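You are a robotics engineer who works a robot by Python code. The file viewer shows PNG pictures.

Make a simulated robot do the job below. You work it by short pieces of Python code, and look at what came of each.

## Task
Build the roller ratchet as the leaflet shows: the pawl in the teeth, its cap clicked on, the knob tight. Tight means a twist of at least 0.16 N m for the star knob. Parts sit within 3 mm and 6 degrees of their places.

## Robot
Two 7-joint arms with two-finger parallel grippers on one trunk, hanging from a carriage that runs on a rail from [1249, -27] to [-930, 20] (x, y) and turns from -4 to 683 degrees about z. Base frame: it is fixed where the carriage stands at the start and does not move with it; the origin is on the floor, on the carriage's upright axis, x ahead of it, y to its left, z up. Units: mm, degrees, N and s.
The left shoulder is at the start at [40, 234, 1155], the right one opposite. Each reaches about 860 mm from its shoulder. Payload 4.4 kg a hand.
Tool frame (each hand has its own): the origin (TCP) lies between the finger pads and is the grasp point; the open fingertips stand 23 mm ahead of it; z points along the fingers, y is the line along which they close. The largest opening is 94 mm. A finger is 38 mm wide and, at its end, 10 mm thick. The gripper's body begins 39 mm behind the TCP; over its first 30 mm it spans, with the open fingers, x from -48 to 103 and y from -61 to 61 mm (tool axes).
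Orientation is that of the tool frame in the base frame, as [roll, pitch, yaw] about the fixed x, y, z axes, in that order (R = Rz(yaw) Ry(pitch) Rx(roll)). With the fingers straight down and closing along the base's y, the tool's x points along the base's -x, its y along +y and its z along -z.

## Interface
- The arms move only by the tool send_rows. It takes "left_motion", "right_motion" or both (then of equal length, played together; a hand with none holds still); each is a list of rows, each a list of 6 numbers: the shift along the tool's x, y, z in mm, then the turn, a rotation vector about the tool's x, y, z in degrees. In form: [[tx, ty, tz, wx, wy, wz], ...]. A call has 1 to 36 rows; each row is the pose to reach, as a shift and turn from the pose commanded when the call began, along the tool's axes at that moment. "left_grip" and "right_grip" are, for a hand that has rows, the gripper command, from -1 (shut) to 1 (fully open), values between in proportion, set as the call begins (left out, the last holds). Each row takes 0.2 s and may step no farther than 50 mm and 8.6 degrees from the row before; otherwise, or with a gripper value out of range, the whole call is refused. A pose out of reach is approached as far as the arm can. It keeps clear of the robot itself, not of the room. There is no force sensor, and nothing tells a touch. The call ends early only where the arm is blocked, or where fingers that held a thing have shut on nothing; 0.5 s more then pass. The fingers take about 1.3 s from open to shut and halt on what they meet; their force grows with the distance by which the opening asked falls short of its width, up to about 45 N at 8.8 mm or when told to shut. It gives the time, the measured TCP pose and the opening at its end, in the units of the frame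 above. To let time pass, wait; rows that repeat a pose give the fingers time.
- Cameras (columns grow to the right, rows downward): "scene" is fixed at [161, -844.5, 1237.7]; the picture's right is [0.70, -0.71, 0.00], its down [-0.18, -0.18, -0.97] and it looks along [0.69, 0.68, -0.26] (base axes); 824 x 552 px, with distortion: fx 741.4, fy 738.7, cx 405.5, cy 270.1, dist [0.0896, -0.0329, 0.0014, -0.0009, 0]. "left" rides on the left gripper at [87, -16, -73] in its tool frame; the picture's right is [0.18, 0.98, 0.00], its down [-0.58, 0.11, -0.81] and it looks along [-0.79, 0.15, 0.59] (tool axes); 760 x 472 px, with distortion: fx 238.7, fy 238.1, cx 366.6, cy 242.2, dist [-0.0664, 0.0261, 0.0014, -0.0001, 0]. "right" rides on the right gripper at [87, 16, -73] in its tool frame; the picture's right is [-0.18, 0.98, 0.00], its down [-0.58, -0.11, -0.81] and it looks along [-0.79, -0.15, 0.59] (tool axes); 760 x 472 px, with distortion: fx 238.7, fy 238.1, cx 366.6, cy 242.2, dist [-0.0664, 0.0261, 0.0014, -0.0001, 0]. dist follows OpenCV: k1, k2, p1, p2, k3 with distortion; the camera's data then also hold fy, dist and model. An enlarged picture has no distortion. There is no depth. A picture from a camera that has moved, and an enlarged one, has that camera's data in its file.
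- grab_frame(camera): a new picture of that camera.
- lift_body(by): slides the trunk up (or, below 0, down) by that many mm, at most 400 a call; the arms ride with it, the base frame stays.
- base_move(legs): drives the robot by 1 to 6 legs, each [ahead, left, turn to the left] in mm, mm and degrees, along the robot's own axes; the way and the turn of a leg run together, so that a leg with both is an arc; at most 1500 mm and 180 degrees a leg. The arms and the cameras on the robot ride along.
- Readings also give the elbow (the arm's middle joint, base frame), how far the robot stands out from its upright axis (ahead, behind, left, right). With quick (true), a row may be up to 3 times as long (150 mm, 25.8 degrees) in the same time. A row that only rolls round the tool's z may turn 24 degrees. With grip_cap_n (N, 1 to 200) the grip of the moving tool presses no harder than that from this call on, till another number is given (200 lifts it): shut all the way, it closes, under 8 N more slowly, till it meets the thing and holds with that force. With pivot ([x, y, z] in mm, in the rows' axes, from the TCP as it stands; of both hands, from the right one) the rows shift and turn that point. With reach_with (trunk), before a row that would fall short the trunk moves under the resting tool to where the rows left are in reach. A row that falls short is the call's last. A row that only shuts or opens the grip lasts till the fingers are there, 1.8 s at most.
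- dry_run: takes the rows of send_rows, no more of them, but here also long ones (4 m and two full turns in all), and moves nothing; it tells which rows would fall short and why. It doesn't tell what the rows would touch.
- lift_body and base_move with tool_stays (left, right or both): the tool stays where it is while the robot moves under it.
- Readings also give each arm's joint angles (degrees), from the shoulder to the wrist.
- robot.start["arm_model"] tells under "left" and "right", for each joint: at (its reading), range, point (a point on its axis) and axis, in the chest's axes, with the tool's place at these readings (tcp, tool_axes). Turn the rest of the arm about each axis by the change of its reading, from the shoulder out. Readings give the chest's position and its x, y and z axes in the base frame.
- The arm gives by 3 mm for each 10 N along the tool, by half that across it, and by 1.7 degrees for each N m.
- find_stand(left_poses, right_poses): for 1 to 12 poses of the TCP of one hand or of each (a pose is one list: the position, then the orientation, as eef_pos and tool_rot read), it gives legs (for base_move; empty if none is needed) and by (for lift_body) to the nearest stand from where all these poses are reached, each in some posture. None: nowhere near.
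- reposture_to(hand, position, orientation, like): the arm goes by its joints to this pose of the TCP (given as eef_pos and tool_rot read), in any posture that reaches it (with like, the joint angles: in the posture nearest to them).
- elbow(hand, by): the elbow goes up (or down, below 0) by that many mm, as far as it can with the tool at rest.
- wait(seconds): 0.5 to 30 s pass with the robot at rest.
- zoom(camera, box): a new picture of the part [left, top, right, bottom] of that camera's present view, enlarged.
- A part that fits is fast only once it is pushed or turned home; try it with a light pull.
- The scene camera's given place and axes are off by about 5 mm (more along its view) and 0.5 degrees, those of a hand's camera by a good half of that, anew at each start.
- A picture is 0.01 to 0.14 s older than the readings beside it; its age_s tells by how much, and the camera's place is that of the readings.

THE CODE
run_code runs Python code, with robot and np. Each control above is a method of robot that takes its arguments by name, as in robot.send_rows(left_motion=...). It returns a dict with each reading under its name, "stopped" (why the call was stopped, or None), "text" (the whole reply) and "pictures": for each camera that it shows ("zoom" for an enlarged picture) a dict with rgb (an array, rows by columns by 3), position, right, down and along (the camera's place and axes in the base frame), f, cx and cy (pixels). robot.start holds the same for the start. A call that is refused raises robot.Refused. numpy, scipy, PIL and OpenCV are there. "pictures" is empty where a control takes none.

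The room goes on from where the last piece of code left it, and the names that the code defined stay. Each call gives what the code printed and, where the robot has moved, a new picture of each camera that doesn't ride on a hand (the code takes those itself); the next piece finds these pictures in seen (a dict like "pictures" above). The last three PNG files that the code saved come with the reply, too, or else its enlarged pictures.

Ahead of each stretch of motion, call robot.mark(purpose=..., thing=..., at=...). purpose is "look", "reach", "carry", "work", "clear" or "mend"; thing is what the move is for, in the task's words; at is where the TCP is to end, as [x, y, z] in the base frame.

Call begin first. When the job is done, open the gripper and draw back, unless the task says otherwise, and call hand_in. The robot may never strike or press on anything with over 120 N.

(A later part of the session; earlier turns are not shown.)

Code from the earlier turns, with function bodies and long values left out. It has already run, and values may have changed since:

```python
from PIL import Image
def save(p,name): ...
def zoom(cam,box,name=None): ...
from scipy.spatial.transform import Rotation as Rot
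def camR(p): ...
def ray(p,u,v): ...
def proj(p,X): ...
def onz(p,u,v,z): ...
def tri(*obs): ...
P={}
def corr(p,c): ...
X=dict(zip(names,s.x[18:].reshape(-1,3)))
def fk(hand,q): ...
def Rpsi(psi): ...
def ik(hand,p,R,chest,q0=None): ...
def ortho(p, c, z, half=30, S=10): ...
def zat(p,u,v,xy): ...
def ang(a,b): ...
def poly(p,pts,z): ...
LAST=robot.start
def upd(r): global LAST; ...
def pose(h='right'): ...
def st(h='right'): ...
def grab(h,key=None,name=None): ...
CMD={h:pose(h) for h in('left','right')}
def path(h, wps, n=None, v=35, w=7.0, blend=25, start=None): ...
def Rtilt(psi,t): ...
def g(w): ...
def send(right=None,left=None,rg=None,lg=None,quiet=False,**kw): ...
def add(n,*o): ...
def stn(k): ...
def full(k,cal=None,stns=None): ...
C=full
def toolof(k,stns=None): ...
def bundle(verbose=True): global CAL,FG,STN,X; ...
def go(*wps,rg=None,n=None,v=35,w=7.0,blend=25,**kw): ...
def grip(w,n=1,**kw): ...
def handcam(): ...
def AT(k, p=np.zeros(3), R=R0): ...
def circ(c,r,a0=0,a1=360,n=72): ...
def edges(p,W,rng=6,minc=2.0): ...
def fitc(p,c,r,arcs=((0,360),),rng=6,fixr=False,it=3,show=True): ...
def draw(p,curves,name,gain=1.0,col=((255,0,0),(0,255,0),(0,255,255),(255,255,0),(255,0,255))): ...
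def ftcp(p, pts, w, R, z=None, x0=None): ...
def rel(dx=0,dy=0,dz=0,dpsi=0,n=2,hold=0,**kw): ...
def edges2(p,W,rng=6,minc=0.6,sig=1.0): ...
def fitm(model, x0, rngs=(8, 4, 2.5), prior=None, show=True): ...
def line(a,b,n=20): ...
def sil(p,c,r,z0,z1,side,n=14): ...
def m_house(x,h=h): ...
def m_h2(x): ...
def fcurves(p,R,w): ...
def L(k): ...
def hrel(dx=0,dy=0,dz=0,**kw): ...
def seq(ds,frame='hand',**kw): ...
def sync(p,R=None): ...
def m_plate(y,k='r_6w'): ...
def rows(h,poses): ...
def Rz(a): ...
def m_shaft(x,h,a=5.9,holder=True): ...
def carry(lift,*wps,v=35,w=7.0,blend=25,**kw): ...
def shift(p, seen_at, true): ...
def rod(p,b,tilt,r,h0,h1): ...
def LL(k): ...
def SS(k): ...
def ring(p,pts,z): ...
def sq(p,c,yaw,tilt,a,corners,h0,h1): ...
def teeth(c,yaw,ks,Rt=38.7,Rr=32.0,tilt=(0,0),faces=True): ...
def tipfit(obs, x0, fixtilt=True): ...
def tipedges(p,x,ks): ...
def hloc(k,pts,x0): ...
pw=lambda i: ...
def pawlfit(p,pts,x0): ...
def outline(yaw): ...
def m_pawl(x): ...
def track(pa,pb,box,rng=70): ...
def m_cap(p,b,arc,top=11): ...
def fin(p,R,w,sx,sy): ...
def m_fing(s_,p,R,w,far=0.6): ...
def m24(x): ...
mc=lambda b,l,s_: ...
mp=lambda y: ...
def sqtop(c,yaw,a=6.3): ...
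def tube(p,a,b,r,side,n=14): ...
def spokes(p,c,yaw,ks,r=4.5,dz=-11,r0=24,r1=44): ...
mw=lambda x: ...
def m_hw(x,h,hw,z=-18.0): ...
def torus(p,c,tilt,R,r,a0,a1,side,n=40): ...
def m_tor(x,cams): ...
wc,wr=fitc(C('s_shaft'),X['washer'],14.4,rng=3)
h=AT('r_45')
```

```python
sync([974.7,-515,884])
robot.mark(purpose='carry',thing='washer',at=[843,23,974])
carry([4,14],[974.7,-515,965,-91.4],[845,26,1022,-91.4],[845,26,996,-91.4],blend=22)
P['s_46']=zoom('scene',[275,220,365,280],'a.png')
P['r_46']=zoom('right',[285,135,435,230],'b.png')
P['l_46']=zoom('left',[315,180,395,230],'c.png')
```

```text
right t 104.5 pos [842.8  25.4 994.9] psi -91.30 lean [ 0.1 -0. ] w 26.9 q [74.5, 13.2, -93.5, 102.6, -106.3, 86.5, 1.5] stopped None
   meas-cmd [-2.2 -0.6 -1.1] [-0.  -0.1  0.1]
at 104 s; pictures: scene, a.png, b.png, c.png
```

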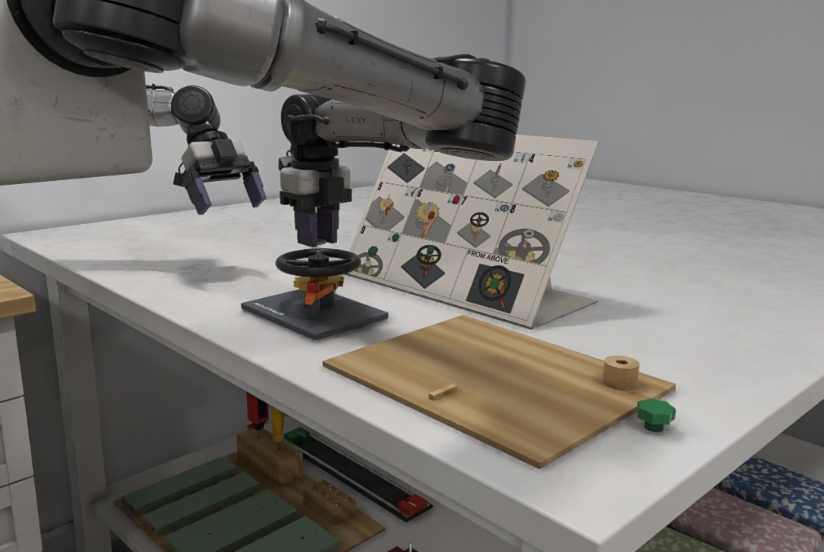

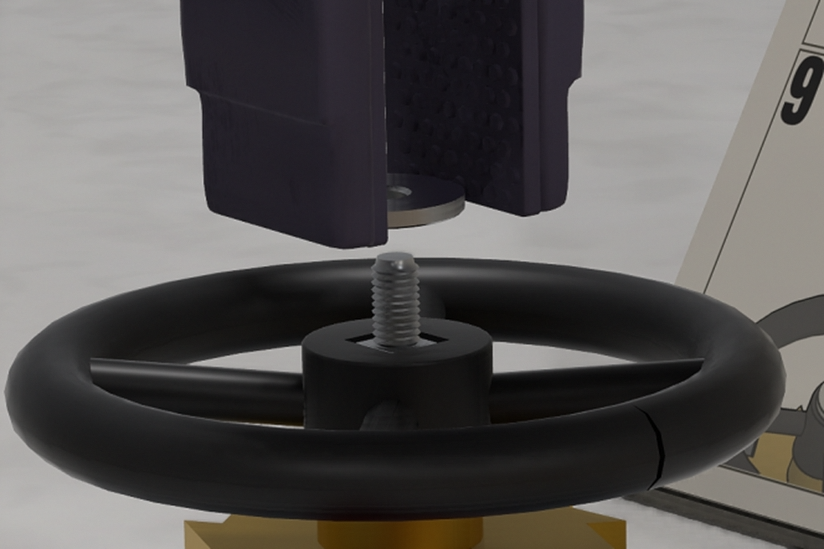

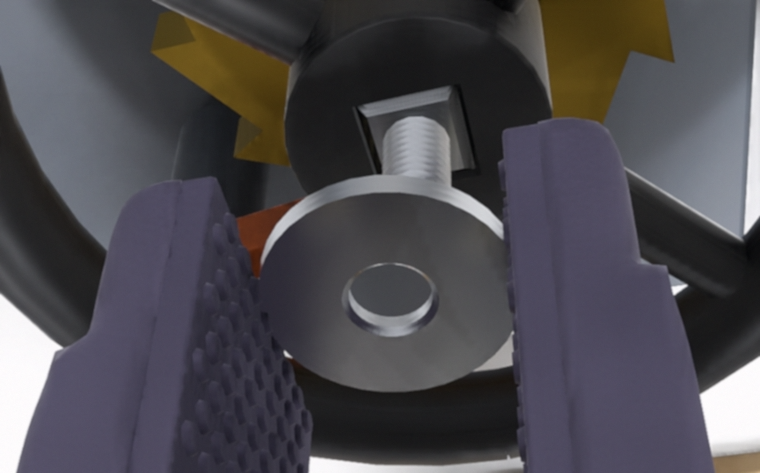

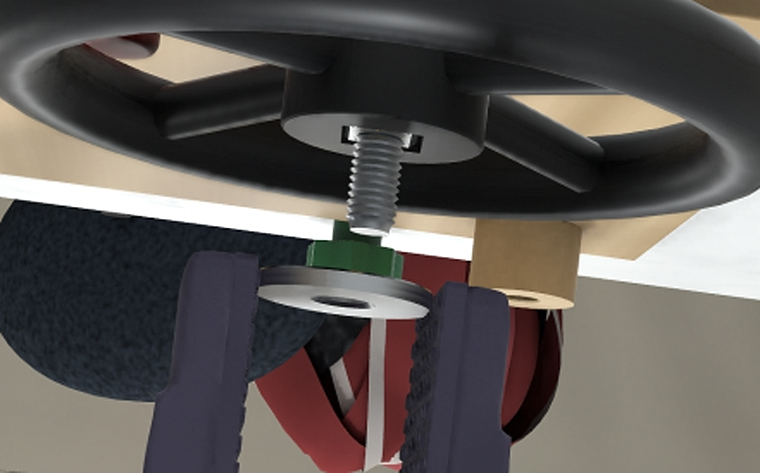

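```python
s_=SS('s_46'); l=LL('l_46')
def tcirc(c,tilt,r,a0,a1,n=30,dz=0): return (circ([0,0,dz],r,a0,a1,n))@Rot.from_euler('xy',tilt,degrees=True).as_matrix().T+c[:3]
top,e=tri((s_,395.5,257),(l,369,232)); print('thread top',top,e)
b,e=tri((s_,381,191),(l,343,302.5)); print('washer',b,e)
mws=lambda x,l,s_:[(l,tcirc(x,x[3:5],13.95,200,340)),(l,tcirc(x,x[3:5],13.95,20,160,dz=-2.5)),(s_,tcirc(x,x[3:5],13.95,-115,40)),(s_,tcirc(x,x[3:5],13.95,-115,-40,dz=-2.5))]
xw=fitm(lambda x:mws(x,l,s_),np.r_[b,0,0],rngs=(5,3,2.5)); print('offset',top-xw[:3])
draw(l,[w for p,w in mws(xw,l,s_) if p is l],'c.png'); draw(s_,[w for p,w in mws(xw,l,s_) if p is s_],'a.png')
hub=fitm(lambda x:[(l,circ(x,15.8,0,360,60)),(s_,sil(s_,x,16,x[2]-3,x[2]-.7,1,6)),(s_,sil(s_,x,16,x[2]-3,x[2]-.7,-1,6))],[842.5,25,949.7],rngs=(5,3,2.5))
h=AT('r_46'); wh=fitm(lambda x:[(h,tcirc(np.r_[x[:2],-20],x[2:4],x[4],-80,60)),(h,tcirc(np.r_[x[:2],-20],x[2:4],x[4],120,250))],[-1.8,0,0,0,14.1],rngs=(5,3,2.5))
zh=hub[2]-xw[2]-20
hh=fitm(lambda x:[(h,W) for W in sqtop(np.r_[x[:2],zh],x[2])[1:2]]+[(h,circ(np.r_[x[:2],zh],15.8,85,140,20)),(h,circ(np.r_[x[:2],zh],15.8,235,310,20))],np.r_[onz(h,417,133,zh)[:2],3],rngs=(6,4,2.5))
print('by hand camera',Rz(-91.3)@np.r_[hh[:2]-wh[:2],0],hub-xw[:3])
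```

```text
thread top [843.07  24.53 964.05] [0.08, 0.08]
washer [840.33  24.59 975.69] [0.04, 0.04]
  fit [839.99  24.45 975.5   -0.54  -0.25] sd [0.11 0.11 0.03 0.14 0.2 ] [(30, 0.15), (18, 0.33), (30, 0.22), (20, 1.32)]
offset [  3.08   0.08 -11.45]
  fit [843.26  24.95 949.42] sd [0.09 0.19 0.05] [(54, 0.47), (6, 1.07), (6, 0.43)]
  fit [-1.76 -0.14 -0.07 -0.3  14.07] sd [0.03 0.03 0.22 0.32 0.05] [(26, 0.03), (29, 0.05)]
  fit [-3.19  3.23  3.  ] sd [0.07 0.03 0.  ] [(0, None), (18, 0.22), (15, 0.53)]
by hand camera [3.4  1.36 0.  ] [  3.26   0.49 -26.07]
at 104 s; pictures: c.png, a.png
```

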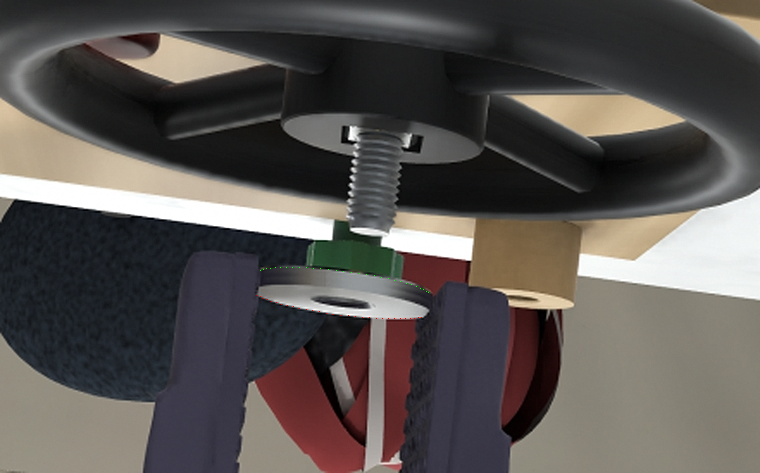

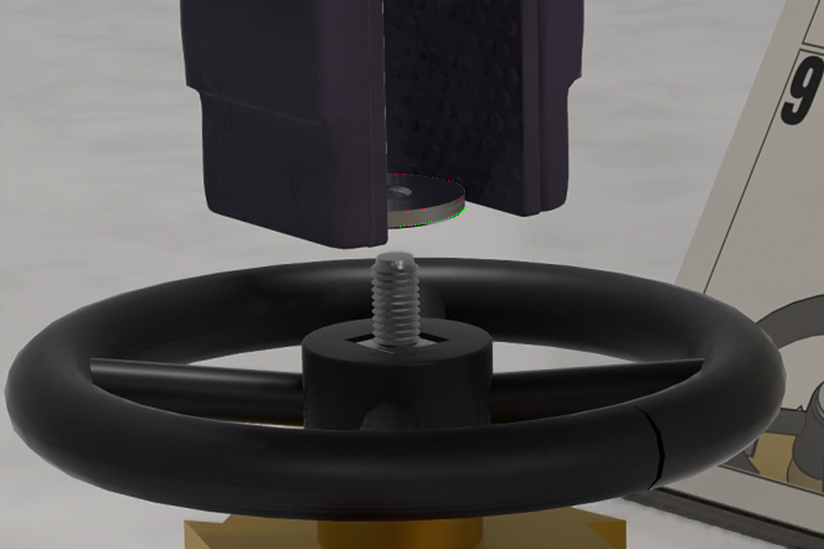

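```python
sync(xw[:3]+[0,-1.8,20])
seq([(1.5,0.2,-3.2),(2.7,0.4,-6.6)],frame='w')
P['s_47']=zoom('scene',[275,220,365,280]); P['r_47']=zoom('right',[285,135,435,230],'b.png'); P['l_47']=zoom('left',[315,180,395,230])
s_=SS('s_47'); l=LL('l_47')
ds,q1=track(P['s_46'],P['s_47'],(170,50,600,130),70); dl,q2=track(P['l_46'],P['l_47'],(270,275,425,312),60); print(ds,q1,dl,q2)
c,e=tri((s_,*(proj(s_,xw[:3])[0]+ds)),(l,*(proj(l,xw[:3])[0]+dl))); print(c,e,'offset',top-c)
xw2=fitm(lambda x:mws(x,l,s_),np.r_[c,0,0],rngs=(4,3,2.5)); print('offset',top-xw2[:3])
draw(l,[w for p,w in mws(xw2,l,s_) if p is l],'c.png'); draw(s_,[w for p,w in mws(xw2,l,s_) if p is s_],'a.png')
```

```text
right t 105.3 pos [845.4  25.2 988. ] psi -91.30 lean [ 0.1 -0. ] w 26.9 q [74.1, 13.1, -93.8, 101.6, -106.7, 86.0, 0.8] stopped None
   meas-cmd [ 2.71  2.15 -0.9 ] [-0.  -0.1  0.1]
[15.62 31.99] 0.9924156 [ 21.07 -35.76] 0.72336364
[842.72  24.03 969.54] [0.12, 0.12] offset [ 0.36  0.5  -5.49]
  fit [843.03  24.42 969.45  -0.45  -0.71] sd [0.12 0.12 0.03 0.16 0.21] [(27, 0.23), (17, 0.29), (30, 0.52), (29, 0.29)]
offset [ 0.05  0.11 -5.4 ]
at 105 s; pictures: scene, b.png, c.png, a.png
```

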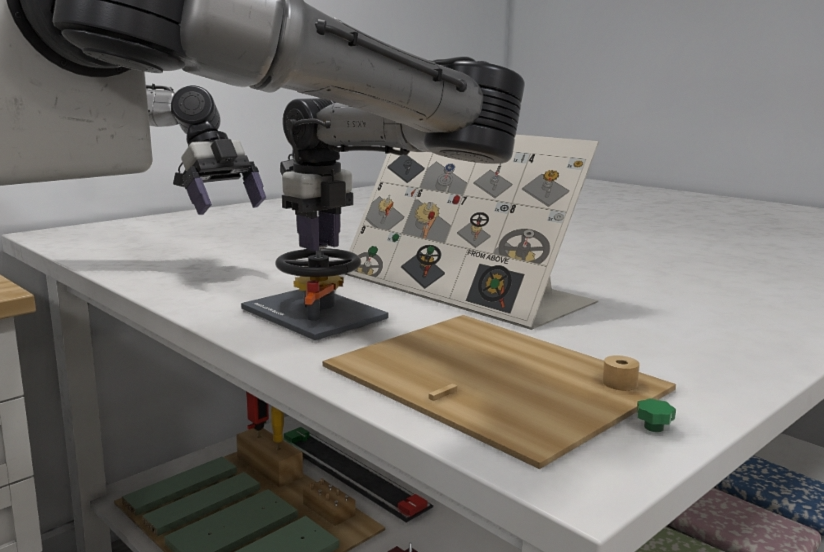

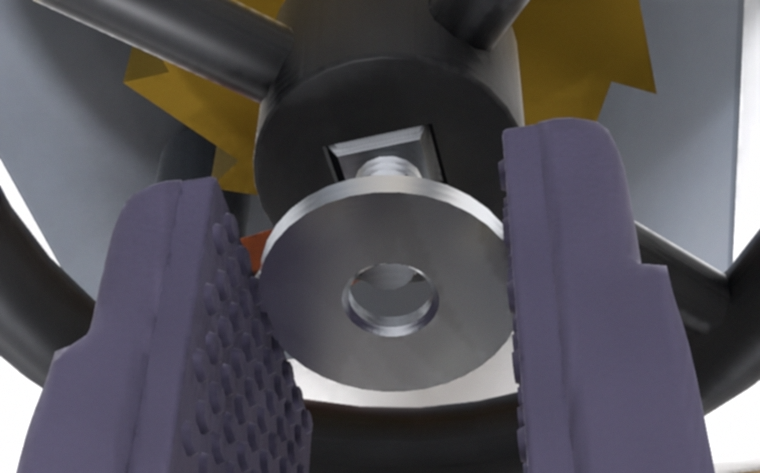

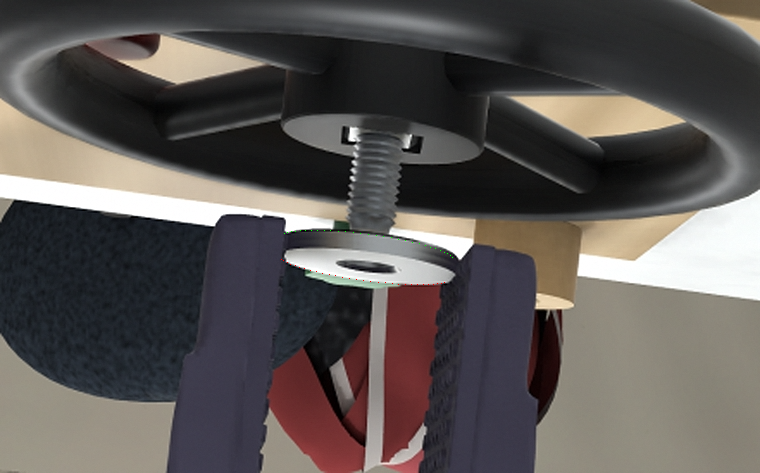

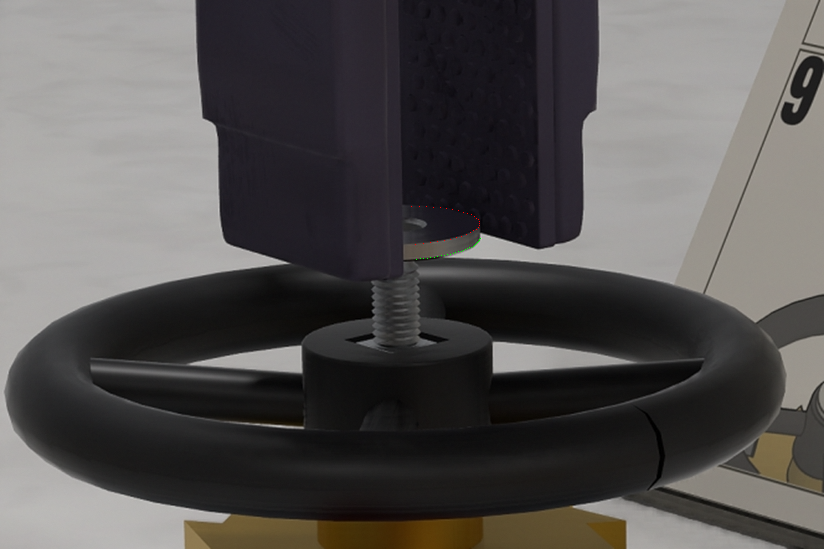

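```python
sync(xw2[:3]+[0,-1.8,20])
seq([(0,0.2,-1.8),(0,0.2,-4),(0,0.2,-7),(0,0.2,-11),(0,0.2,-14.5),(0,0.2,-16.8)],frame='w')
P['s_48']=zoom('scene',[275,220,365,280],'a.png'); P['r_48']=zoom('right',[285,135,435,230],'b.png'); P['l_48']=zoom('left',[315,180,395,230],'c.png')
p=C('s_shaft'); W=np.array([onz(p,u,v,886.14) for u,v in[(364,398),(413,385),(478,395),(512,423),(493,446),(422,446),(365,424)]]); c=W.mean(0)
print(c,[round(float(ang(c,w)),1) for w in W])
```

```text
right t 106.8 pos [846.6  25.9 972.5] psi -91.30 lean [ 0.1 -0. ] w 26.9 q [72.8, 12.8, -94.8, 100.4, -108.1, 84.8, 0.3] stopped None
   meas-cmd [ 3.57  3.08 -0.15] [-0.  -0.1  0.1]
[ 859.95 -519.62  886.14] [100.1, 44.3, -5.3, -55.9, -106.2, -162.4, 148.6]
at 107 s; pictures: scene, a.png, b.png, c.png
```

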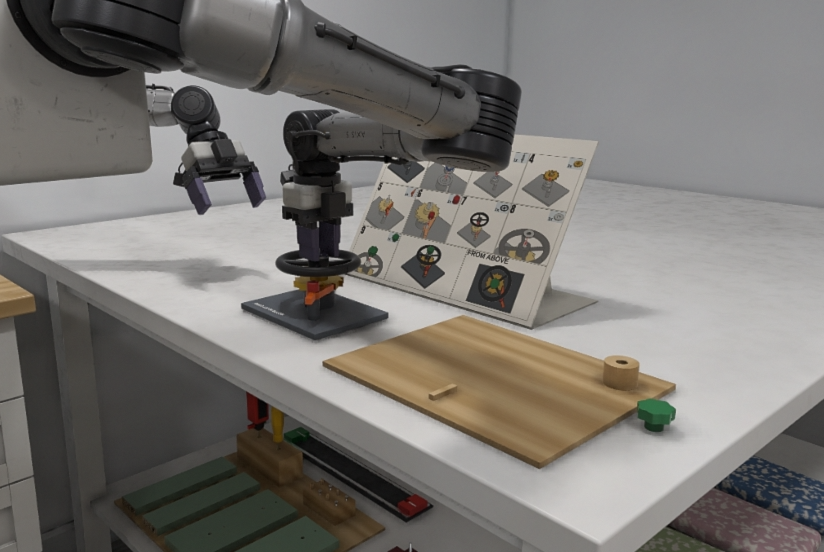

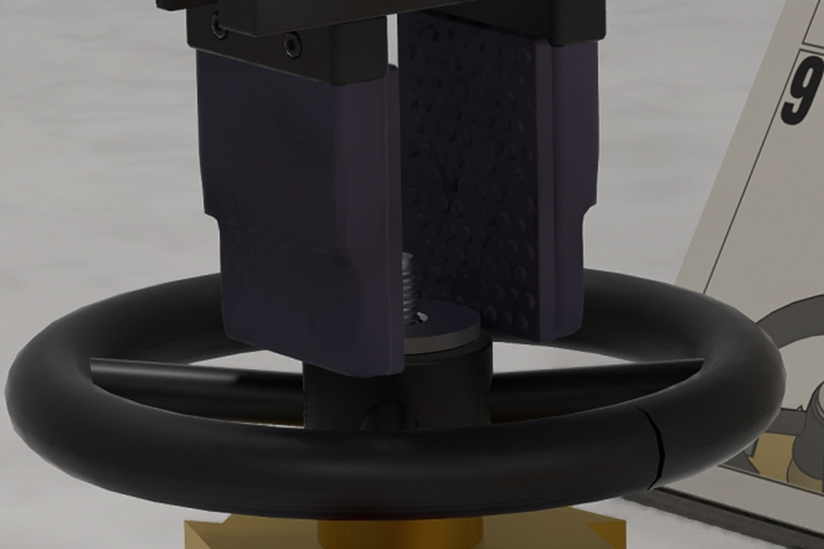

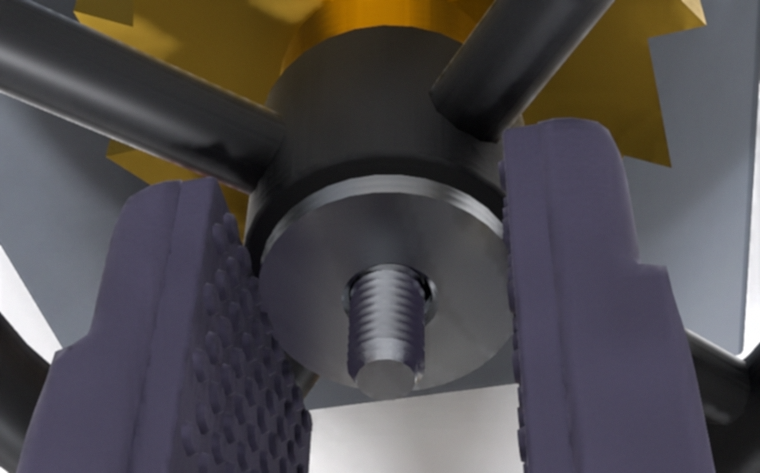

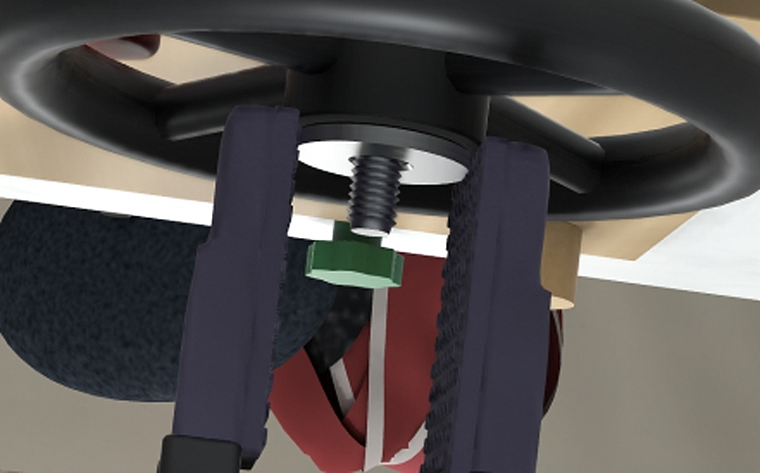

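```python
robot.mark(purpose='clear',thing='washer',at=[843,23,1010])
seq([(0,0,-0.5)],frame='w',rg=54)
sync([843.2,23.0,972.8])
robot.mark(purpose='reach',thing='star knob',at=[860,-520,898])
carry([5],[843.2,23.0,1020,-91.4],[856.5,-522,975,-43.9],[856.5,-522,911,-43.9],blend=24)
P['s_49']=zoom('scene',[600,365,710,440],'a.png')
P['r_49']=zoom('right',[255,110,455,245],'b.png')
P['s_49b']=zoom('scene',[265,240,375,315],'c.png')
```

```text
right t 107.8 pos [846.1  26.8 971.5] psi -91.30 lean [ 0.1 -0. ] w 53.6 q [72.7, 12.8, -94.9, 100.3, -108.2, 84.7, 0.3] stopped None
   meas-cmd [ 3.07  3.98 -0.65] [-0.  -0.1  0.1]
right t 113.3 pos [ 866.7 -518.9  910.3] psi -43.80 lean [-0.    0.14] w 53.6 q [69.5, 72.2, -98.8, 90.4, -97.1, 61.8, -115.7] stopped None
   meas-cmd [10.2  3.1 -0.7] [0.14 0.   0.1 ]
at 113 s; pictures: scene, a.png, b.png, c.png
```

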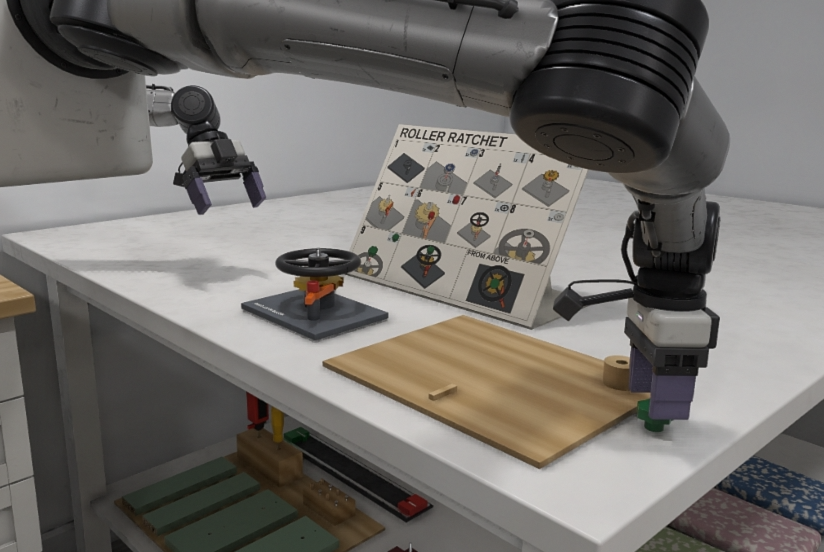

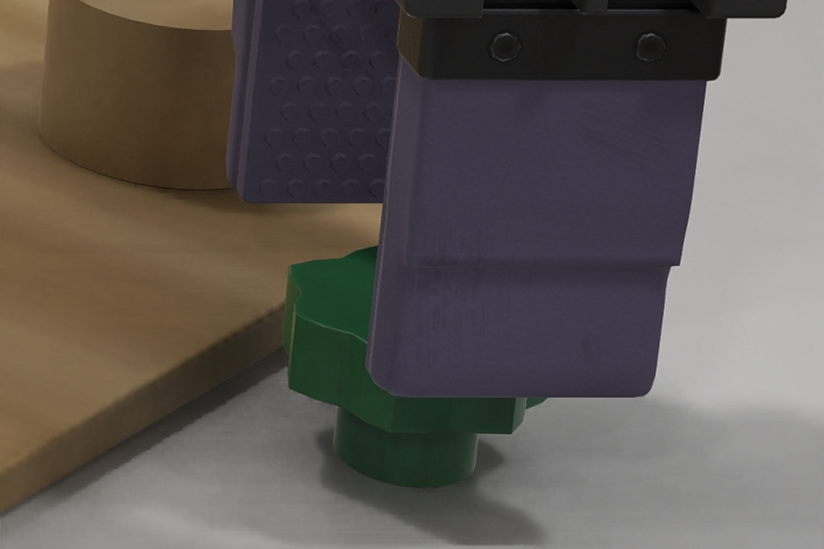

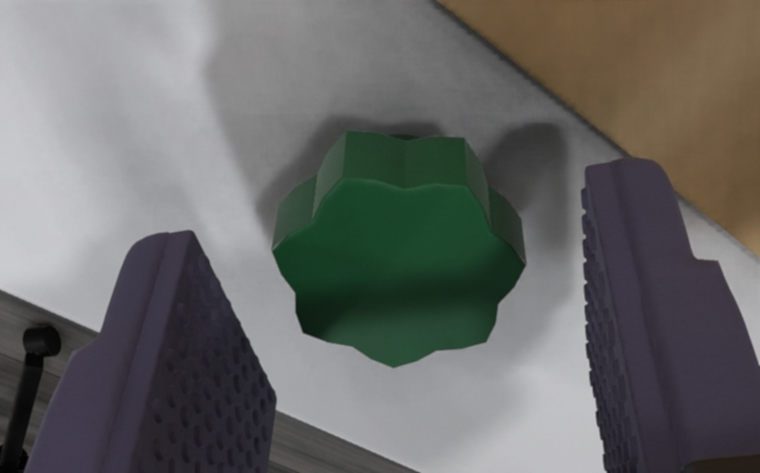

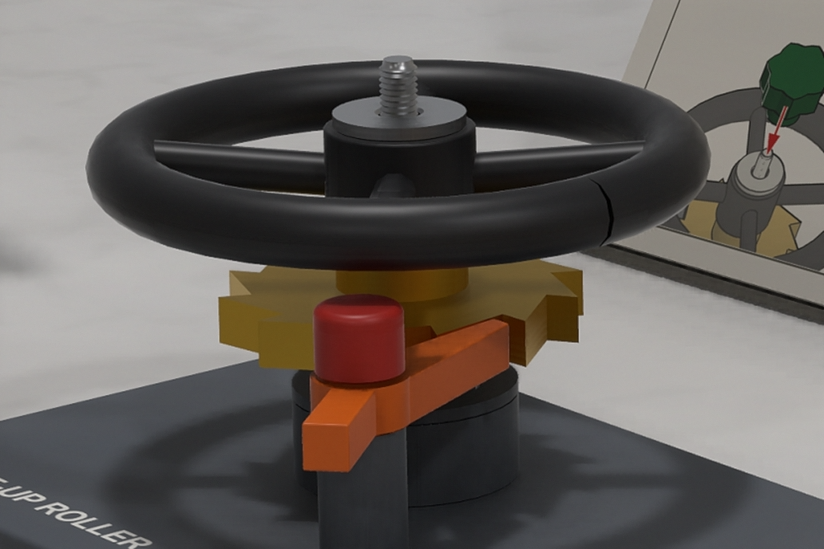

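```python
h=AT('r_49'); lob=[(526,264),(487,342),(394,367),(303,332),(272,250),(344,177),(467,185)]
for z in(-24,-25.5,-27):
    c=ring(h,lob,z); W=np.array([onz(h,u,v,z) for u,v in lob]); print(np.hypot(*(W[:,:2]-c[:2]).T), X['knob']-Rz(-43.9)@np.r_[c[:2],z])
s_=C('s_49')
for z in(910,911,912,913): print(ftcp(s_,[(1,1,243,203),(1,-1,365,367)],53.6,CMD['right'][1],z,CMD['right'][0]))
c=ring(h,lob,-25.5)
Image.fromarray(ortho(h,c,-25.5,half=30,S=11)).save('a.png')
```

```text
-24 [-2.67 -0.95 19.73] [88.9, 36.6, -14.5, -66.3, -118.0, -169.4, 139.6]
[19.67 19.83 19.67 19.69 19.78 19.72 19.72] [ 862.98 -521.3   910.14]
-25.5 [-1.39 -1.25 20.03] [88.9, 36.6, -14.5, -66.3, -118.0, -169.4, 139.6]
[19.98 20.14 19.97 20.   20.09 20.03 20.02] [ 862.27 -520.2   911.64]
-27 [-0.11 -1.54 20.34] [88.9, 36.6, -14.5, -66.3, -118.0, -169.4, 139.6]
[20.28 20.44 20.28 20.3  20.39 20.33 20.33] [ 861.55 -519.11  913.14]
(array([ 865.06, -518.19,  910.  ]), array([ 0.07, -1.24, -0.06,  1.09]))
(array([ 863.08, -519.14,  911.  ]), array([-0.11, -1.5 ,  0.1 ,  1.3 ]))
(array([ 861.09, -520.1 ,  912.  ]), array([-0.29, -1.76,  0.27,  1.52]))
(array([ 859.11, -521.06,  913.  ]), array([-0.47, -2.02,  0.44,  1.74]))
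-25.5 [-1.39 -1.25 20.03] [88.9, 36.6, -14.5, -66.3, -118.0, -169.4, 139.6]
at 113 s; pictures: a.png
```

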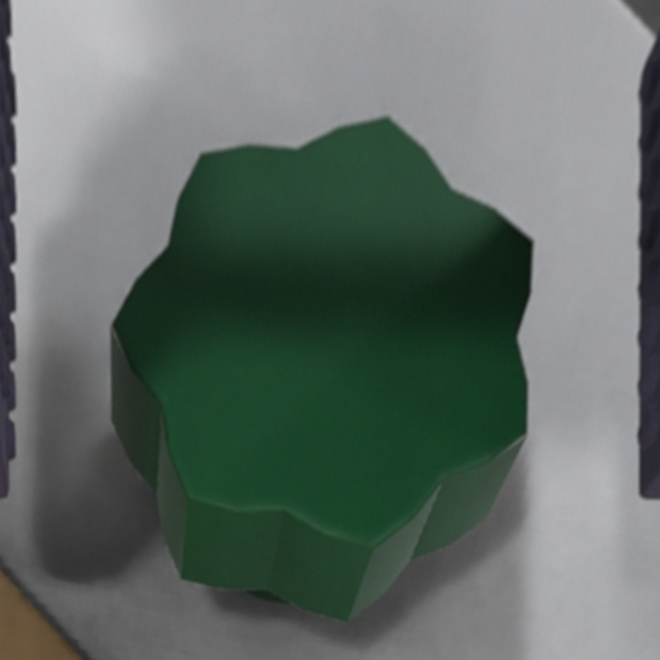

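```python
sync([862.0,-520.0,911.6])
seq([(-0.9,-0.2,-8,-1),(-1.4,-0.25,-14.5,-1.7)])
grip(0,grip_cap_n=30)
P['s_50']=zoom('scene',[600,365,710,440],'a.png')
P['r_50']=zoom('right',[255,110,455,245]); draw(AT('r_50'),[],'b.png',1.5)
```

```text
right t 114.2 pos [ 865.2 -517.7  896.4] psi -45.80 lean [0.   0.14] w 53.6 q [70.1, 71.2, -102.0, 89.3, -96.7, 59.1, -113.8] stopped None
   meas-cmd [ 4.38  1.51 -0.7 ] [ 0.14 -0.   -0.2 ]
right t 115.4 pos [ 865.2 -517.7  896.3] psi -45.80 lean [0.   0.14] w 36.6 q [70.0, 71.2, -102.0, 89.3, -96.7, 59.1, -113.8] stopped None
   meas-cmd [ 4.38  1.51 -0.8 ] [ 0.14 -0.   -0.2 ]
at 115 s; pictures: scene, a.png, b.png
```

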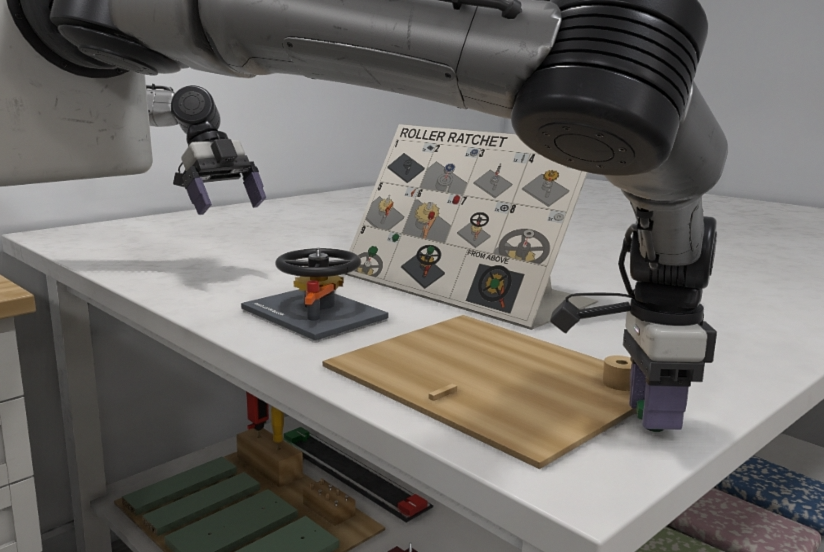

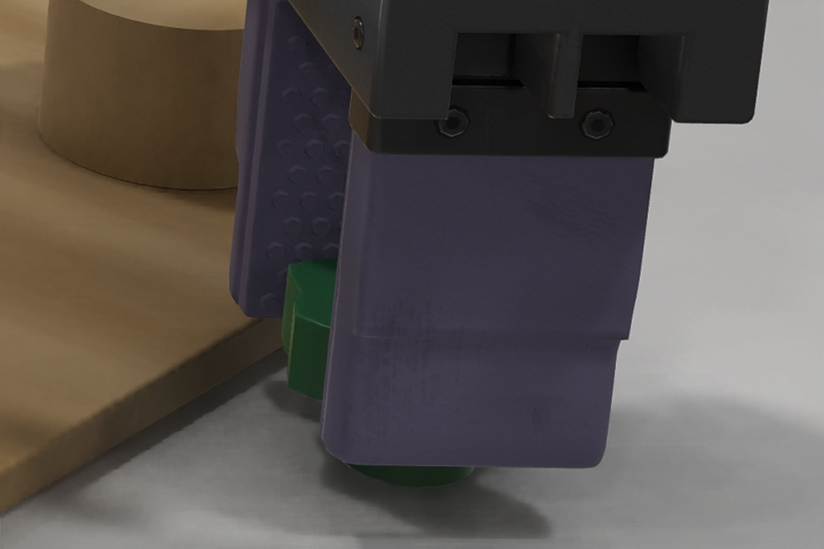

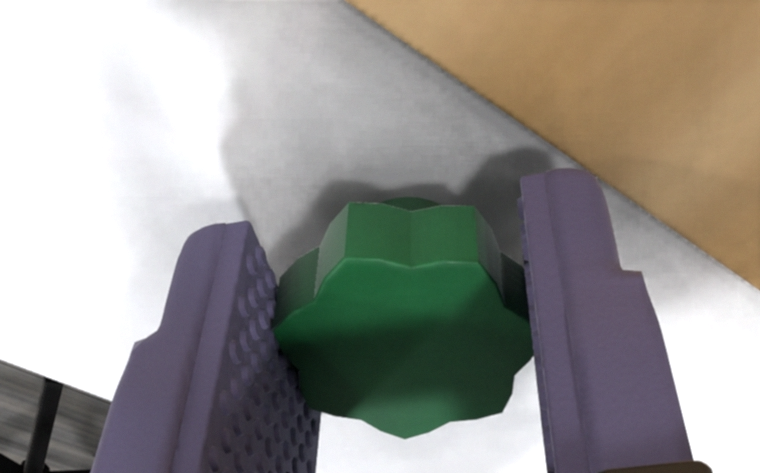

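```python
h=AT('r_50'); KH=ring(h,[(503,411),(405,438),(305,402),(273,327),(346,257),(478,262)],-11)
sync([860.9,-519.2,897.1])
robot.mark(purpose='carry',thing='star knob',at=[843,25,997])
carry([5],[860.9,-519.2,975,-42],[846.5,27,1035,65],[846.5,27,1009,65],blend=22)
P['s_51']=zoom('scene',[275,215,365,275],'a.png')
P['r_51']=zoom('right',[255,110,455,245]); draw(AT('r_51'),[],'b.png',1.5)
P['l_51']=zoom('left',[315,180,395,230],'c.png')
```

```text
-11 [ 0.61 -0.05 20.  ] [38.9, -12.9, -67.8, -117.4, -167.5, 141.1]
right t 120.2 pos [ 846.5   29.  1007.2] psi 65.00 lean [0.13 0.05] w 36.6 q [80.9, 12.5, -98.7, 102.7, -101.2, 81.5, -153.3] stopped None
   meas-cmd [ 0.   2.  -1.8] [ 0.05 -0.13 -0.  ]
at 120 s; pictures: scene, a.png, b.png, c.png
```

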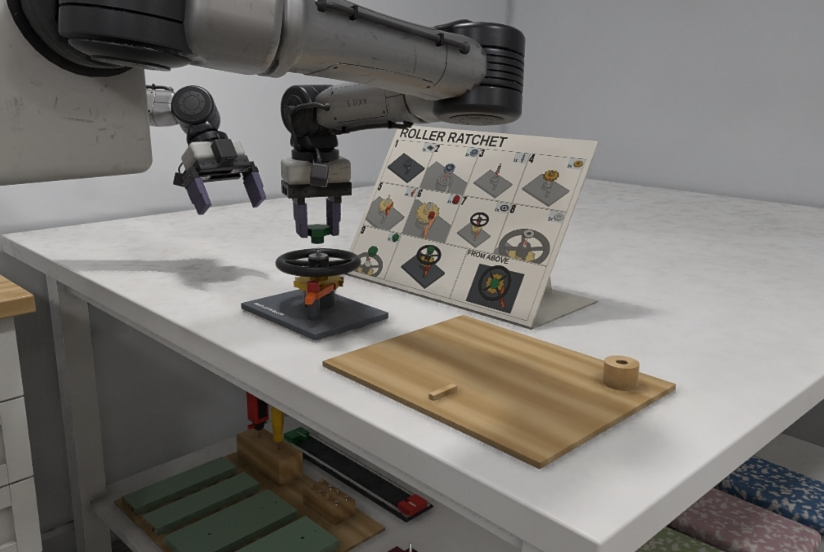

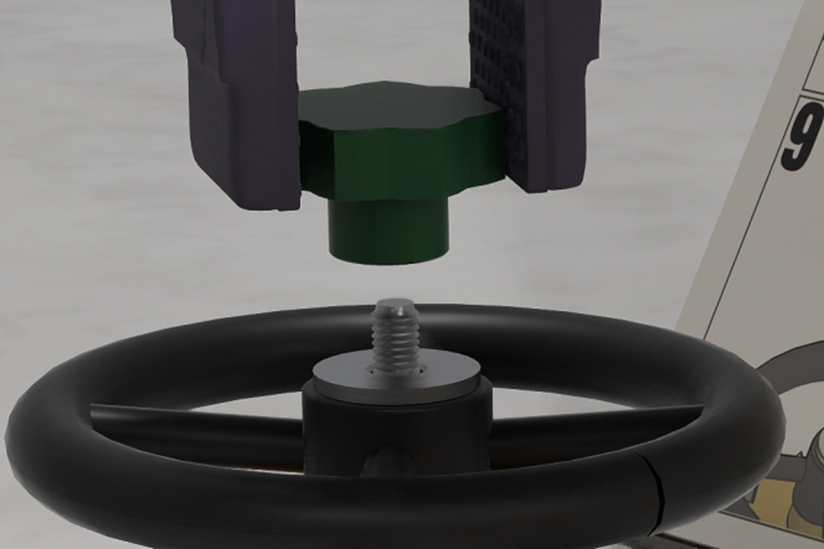

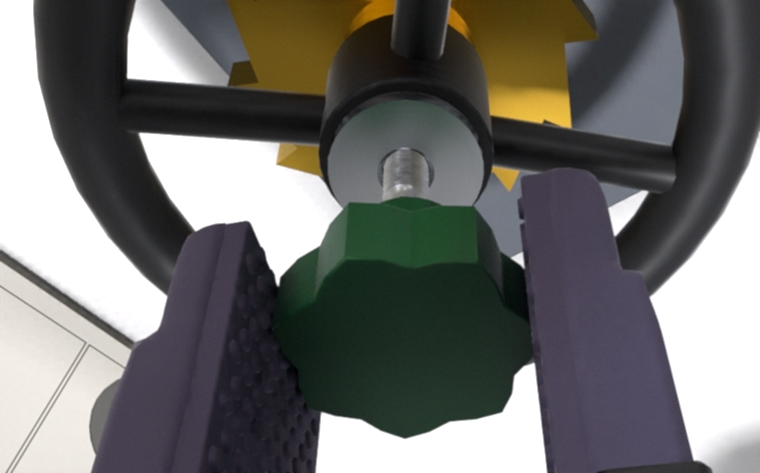

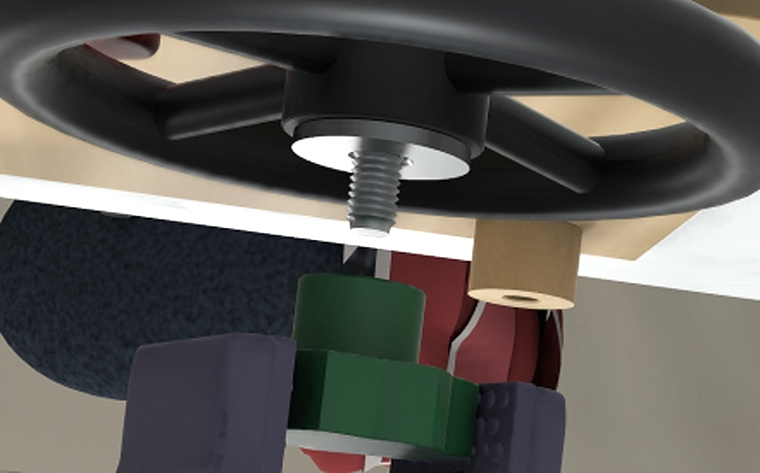

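```python
s_=SS('s_51'); l=LL('l_51')
top,e=tri((s_,395,302.5),(l,369,232)); print('thread top',top,e)
b,e=tri((s_,389,251),(l,362,285)); print('knob bottom',b,e)
def mk(x,l,s_,r=10): return rod(l,x[:3],[0,0],r,1,9)+rod(s_,x[:3],[0,0],r,1,7)+[(l,circ(x[:3],r,20,160,24)),(s_,circ(x[:3],r,160,305,24))]
xk=fitm(lambda x:mk(x,l,s_,x[3]),np.r_[b,10],rngs=(5,3,2.5)); print('offset',top-xk[:3])
ws=fitm(lambda x:[(l,circ(x,13.95,20,160,30)),(l,circ(x,13.95,190,240,12)),(l,circ(x,13.95,300,350,12)),(s_,circ(x,13.95,80,380,50))],[843,24.8,952.3],rngs=(4,2.5))
```

```text
thread top [843.08  24.7  964.11] [0.05, 0.05]
knob bottom [842.91  25.79 972.74] [0.01, 0.01]
  fit [842.92  25.86 972.83  10.  ] sd [0.06 0.09 0.04 0.04] [(14, 0.42), (14, 0.66), (14, 0.51), (14, 0.39), (24, 0.46), (24, 0.5)]
offset [ 0.17 -1.16 -8.72]
  fit [843.56  25.43 952.56] sd [0.06 0.07 0.02] [(30, 0.29), (12, 0.44), (12, 0.25), (50, 0.04)]
at 120 s; pictures: none, as the robot has not moved
```

```python
sync(xk[:3]-Rz(65)@[0.6,-0.2,-35.6])
seq([(0.1,-0.3,-3.5),(0.2,-0.5,-7)],frame='w')
def knob(guess,names=('a.png','c.png'),rngs=(9,5,2.5)):
    global s_,l
    P['s_k']=zoom('scene',[275,215,365,275],names[0]); P['l_k']=zoom('left',[315,180,395,230],names[1]); s_=SS('s_k'); l=LL('l_k')
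    return fitm(lambda x:mk(x,l,s_),guess,rngs=rngs)
xk2=knob(xk[:3]+[0.2,-1,-7]); print('offset',top-xk2)
```

```text
right t 121.1 pos [ 846.1   26.7 1000.7] psi 65.00 lean [0.04 0.09] w 36.6 q [80.4, 12.4, -99.2, 102.3, -101.9, 81.0, -153.5] stopped None
   meas-cmd [ 3.42  1.8  -0.73] [ 0.09 -0.04  0.  ]
  fit [843.15  25.39 965.87] sd [0.05 0.1  0.04] [(13, 0.46), (14, 0.54), (14, 0.47), (14, 0.53), (24, 0.26), (24, 0.51)]
offset [-0.07 -0.69 -1.75]
at 121 s; pictures: scene, a.png, c.png
```

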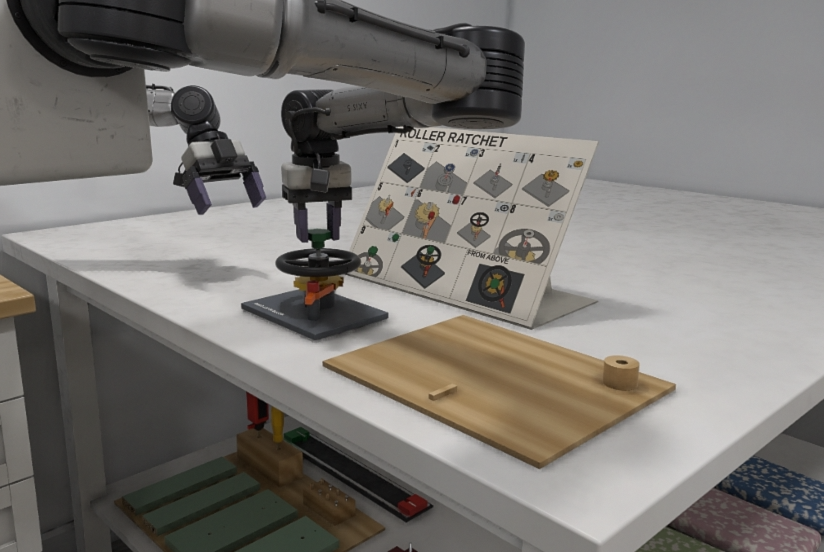

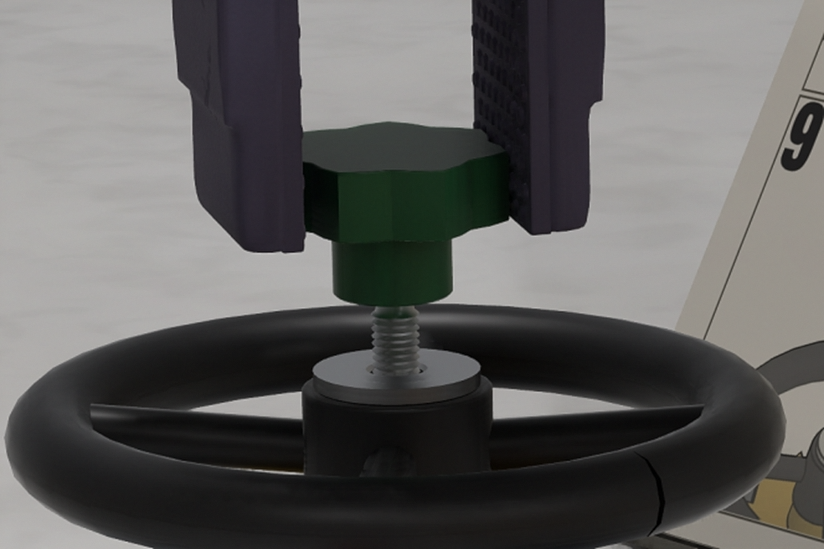

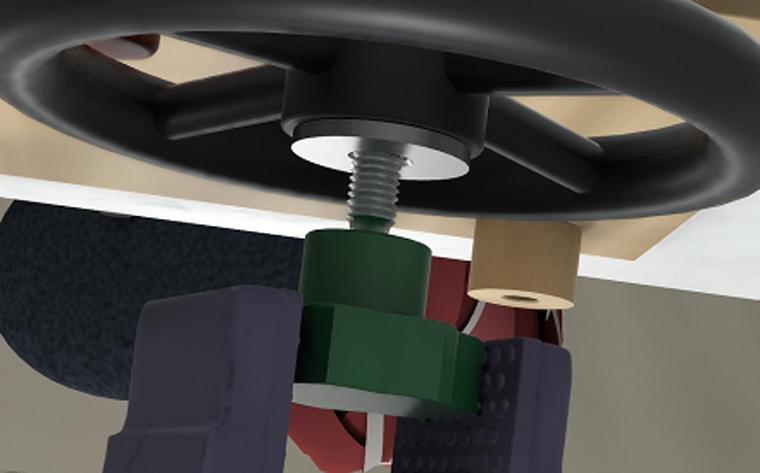

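```python
sync(xk2-Rz(65)@[0.6,-0.2,-35.6])
seq([(0,-0.4,-1.5),(0,-0.4,-3.3),(0,-0.4,-5.2),(0,-0.4,-7)],frame='w')
old=P['s_k']; P['s_t']=zoom('scene',[275,215,365,275]); ds,q=track(old,P['s_t'],(300,150,500,245),60); print(ds,q,ds[1]/5.85)
xk3=knob(xk2+[0,-.5,-ds[1]/5.85]); print('offset',top-xk3,'cmd bottom',CMD['right'][0][2]-35.6)
```

```text
right t 122.3 pos [845.   26.7 992. ] psi 64.90 lean [ 0.09 -0.04] w 36.6 q [79.8, 12.4, -99.7, 102.0, -102.5, 80.5, -153.5] stopped None
   meas-cmd [ 2.29  2.17 -2.47] [-0.04 -0.09 -0.1 ]
[ 0.89 45.87] 0.9965699 7.840937811594744
  fit [842.57  24.55 958.29] sd [0.05 0.11 0.05] [(13, 0.46), (14, 0.29), (9, 1.06), (9, 0.56), (24, 0.71), (18, 0.63)]
offset [0.52 0.15 5.82] cmd bottom 958.8651856814074
at 122 s; pictures: scene, a.png, c.png
```

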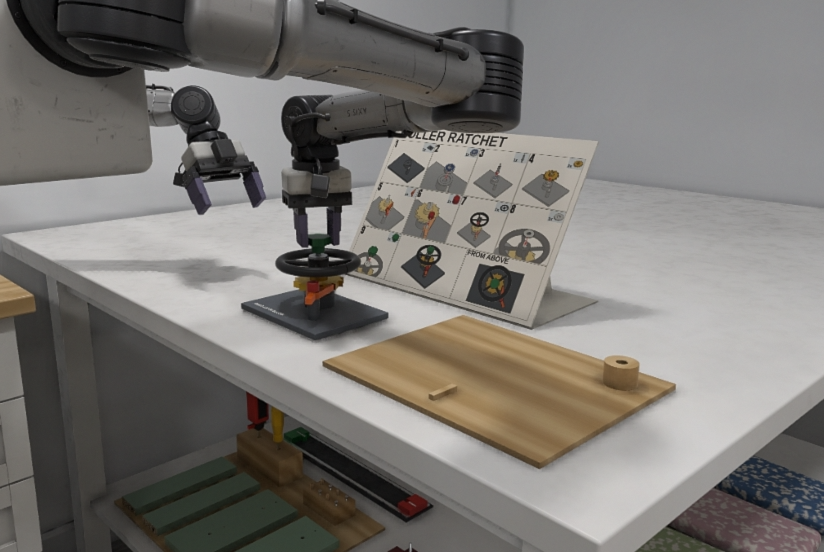

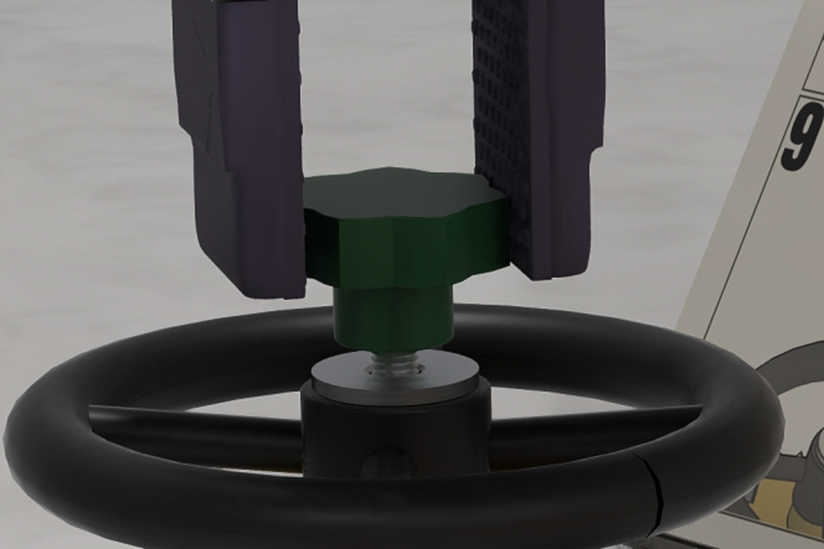

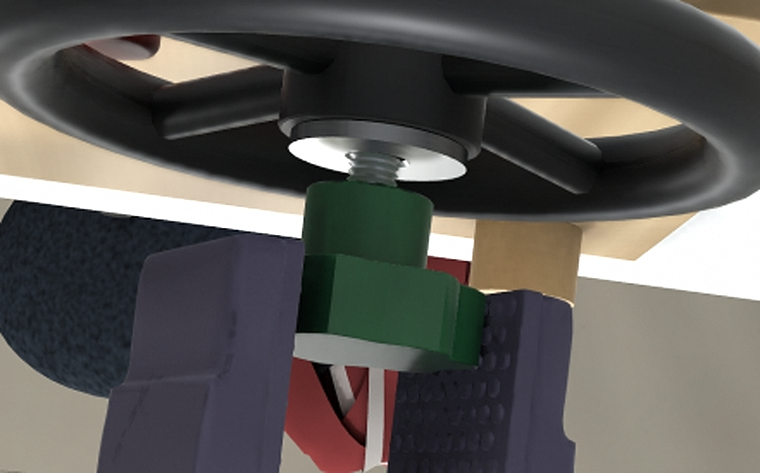

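```python
sync(xk3-Rz(65)@[0.6,-0.2,-35.6])
seq([(0.2,0,-2),(0.2,0,-4),(0.2,0,-5.7)],frame='w')
old=P['s_k']; P['s_t']=zoom('scene',[275,215,365,275]); ds,q=track(old,P['s_t'],(300,190,500,290),50); print(ds,q,ds[1]/5.85)
xk4=knob(xk3+[0,0,-ds[1]/5.9],rngs=(5,2.5)); print('offset',top-xk4,'cmd bottom',CMD['right'][0][2]-35.6); print(LAST['text'])
```

```text
right t 123.0 pos [845.4  27.1 991.9] psi 65.00 lean [-0.13 -0.27] w 36.6 q [79.7, 12.2, -99.7, 101.8, -102.4, 80.7, -153.6] stopped None
   meas-cmd [3.07 3.01 3.71] [-0.27  0.13 -0.  ]
[ 0.15 -0.62] 0.9947546 -0.10561362800435124
  fit [842.25  24.42 957.92] sd [0.04 0.1  0.04] [(13, 0.31), (13, 0.43), (13, 0.33), (7, 0.43), (24, 0.25), (10, 1.24)]
offset [0.83 0.28 6.19] cmd bottom 952.5938903466484
clock: 123.0
left_eef_pos: [843.3, 264.9, 1014.8]
left_tool_rot: [-179.9, 35.2, 87.9]
left_gripper_width: 94.1
left_joint angles: [48.5, 67.8, -63.1, 114.2, 100.5, -63.1, -56.5]
left_elbow: [594.0, 558.9, 1184.9]
right_eef_pos: [845.4, 27.1, 991.9]
right_tool_rot: [-180.0, -0.3, -115.0]
right_gripper_width: 36.6
right_joint angles: [79.7, 12.2, -99.7, 101.8, -102.4, 80.7, -153.6]
right_elbow: [822.5, -290.3, 1216.0]
right joints allow a turn about the tool's z of: [340.0, -20.0]
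trunk travel left (down, up): [-663.0, 107.0]
robot x, y, heading: [414.6, -8.0, -0.1]
stands out: [493.0, 94.0, 648.0, 342.0]
chest position: [417.8, -9.1, 1286.1]
chest axes: [[1.0, -0.0019, 0.0005], [0.0019, 1.0, -0.0003], [-0.0005, 0.0003, 1.0]]
at 123 s; pictures: scene, a.png, c.png
```

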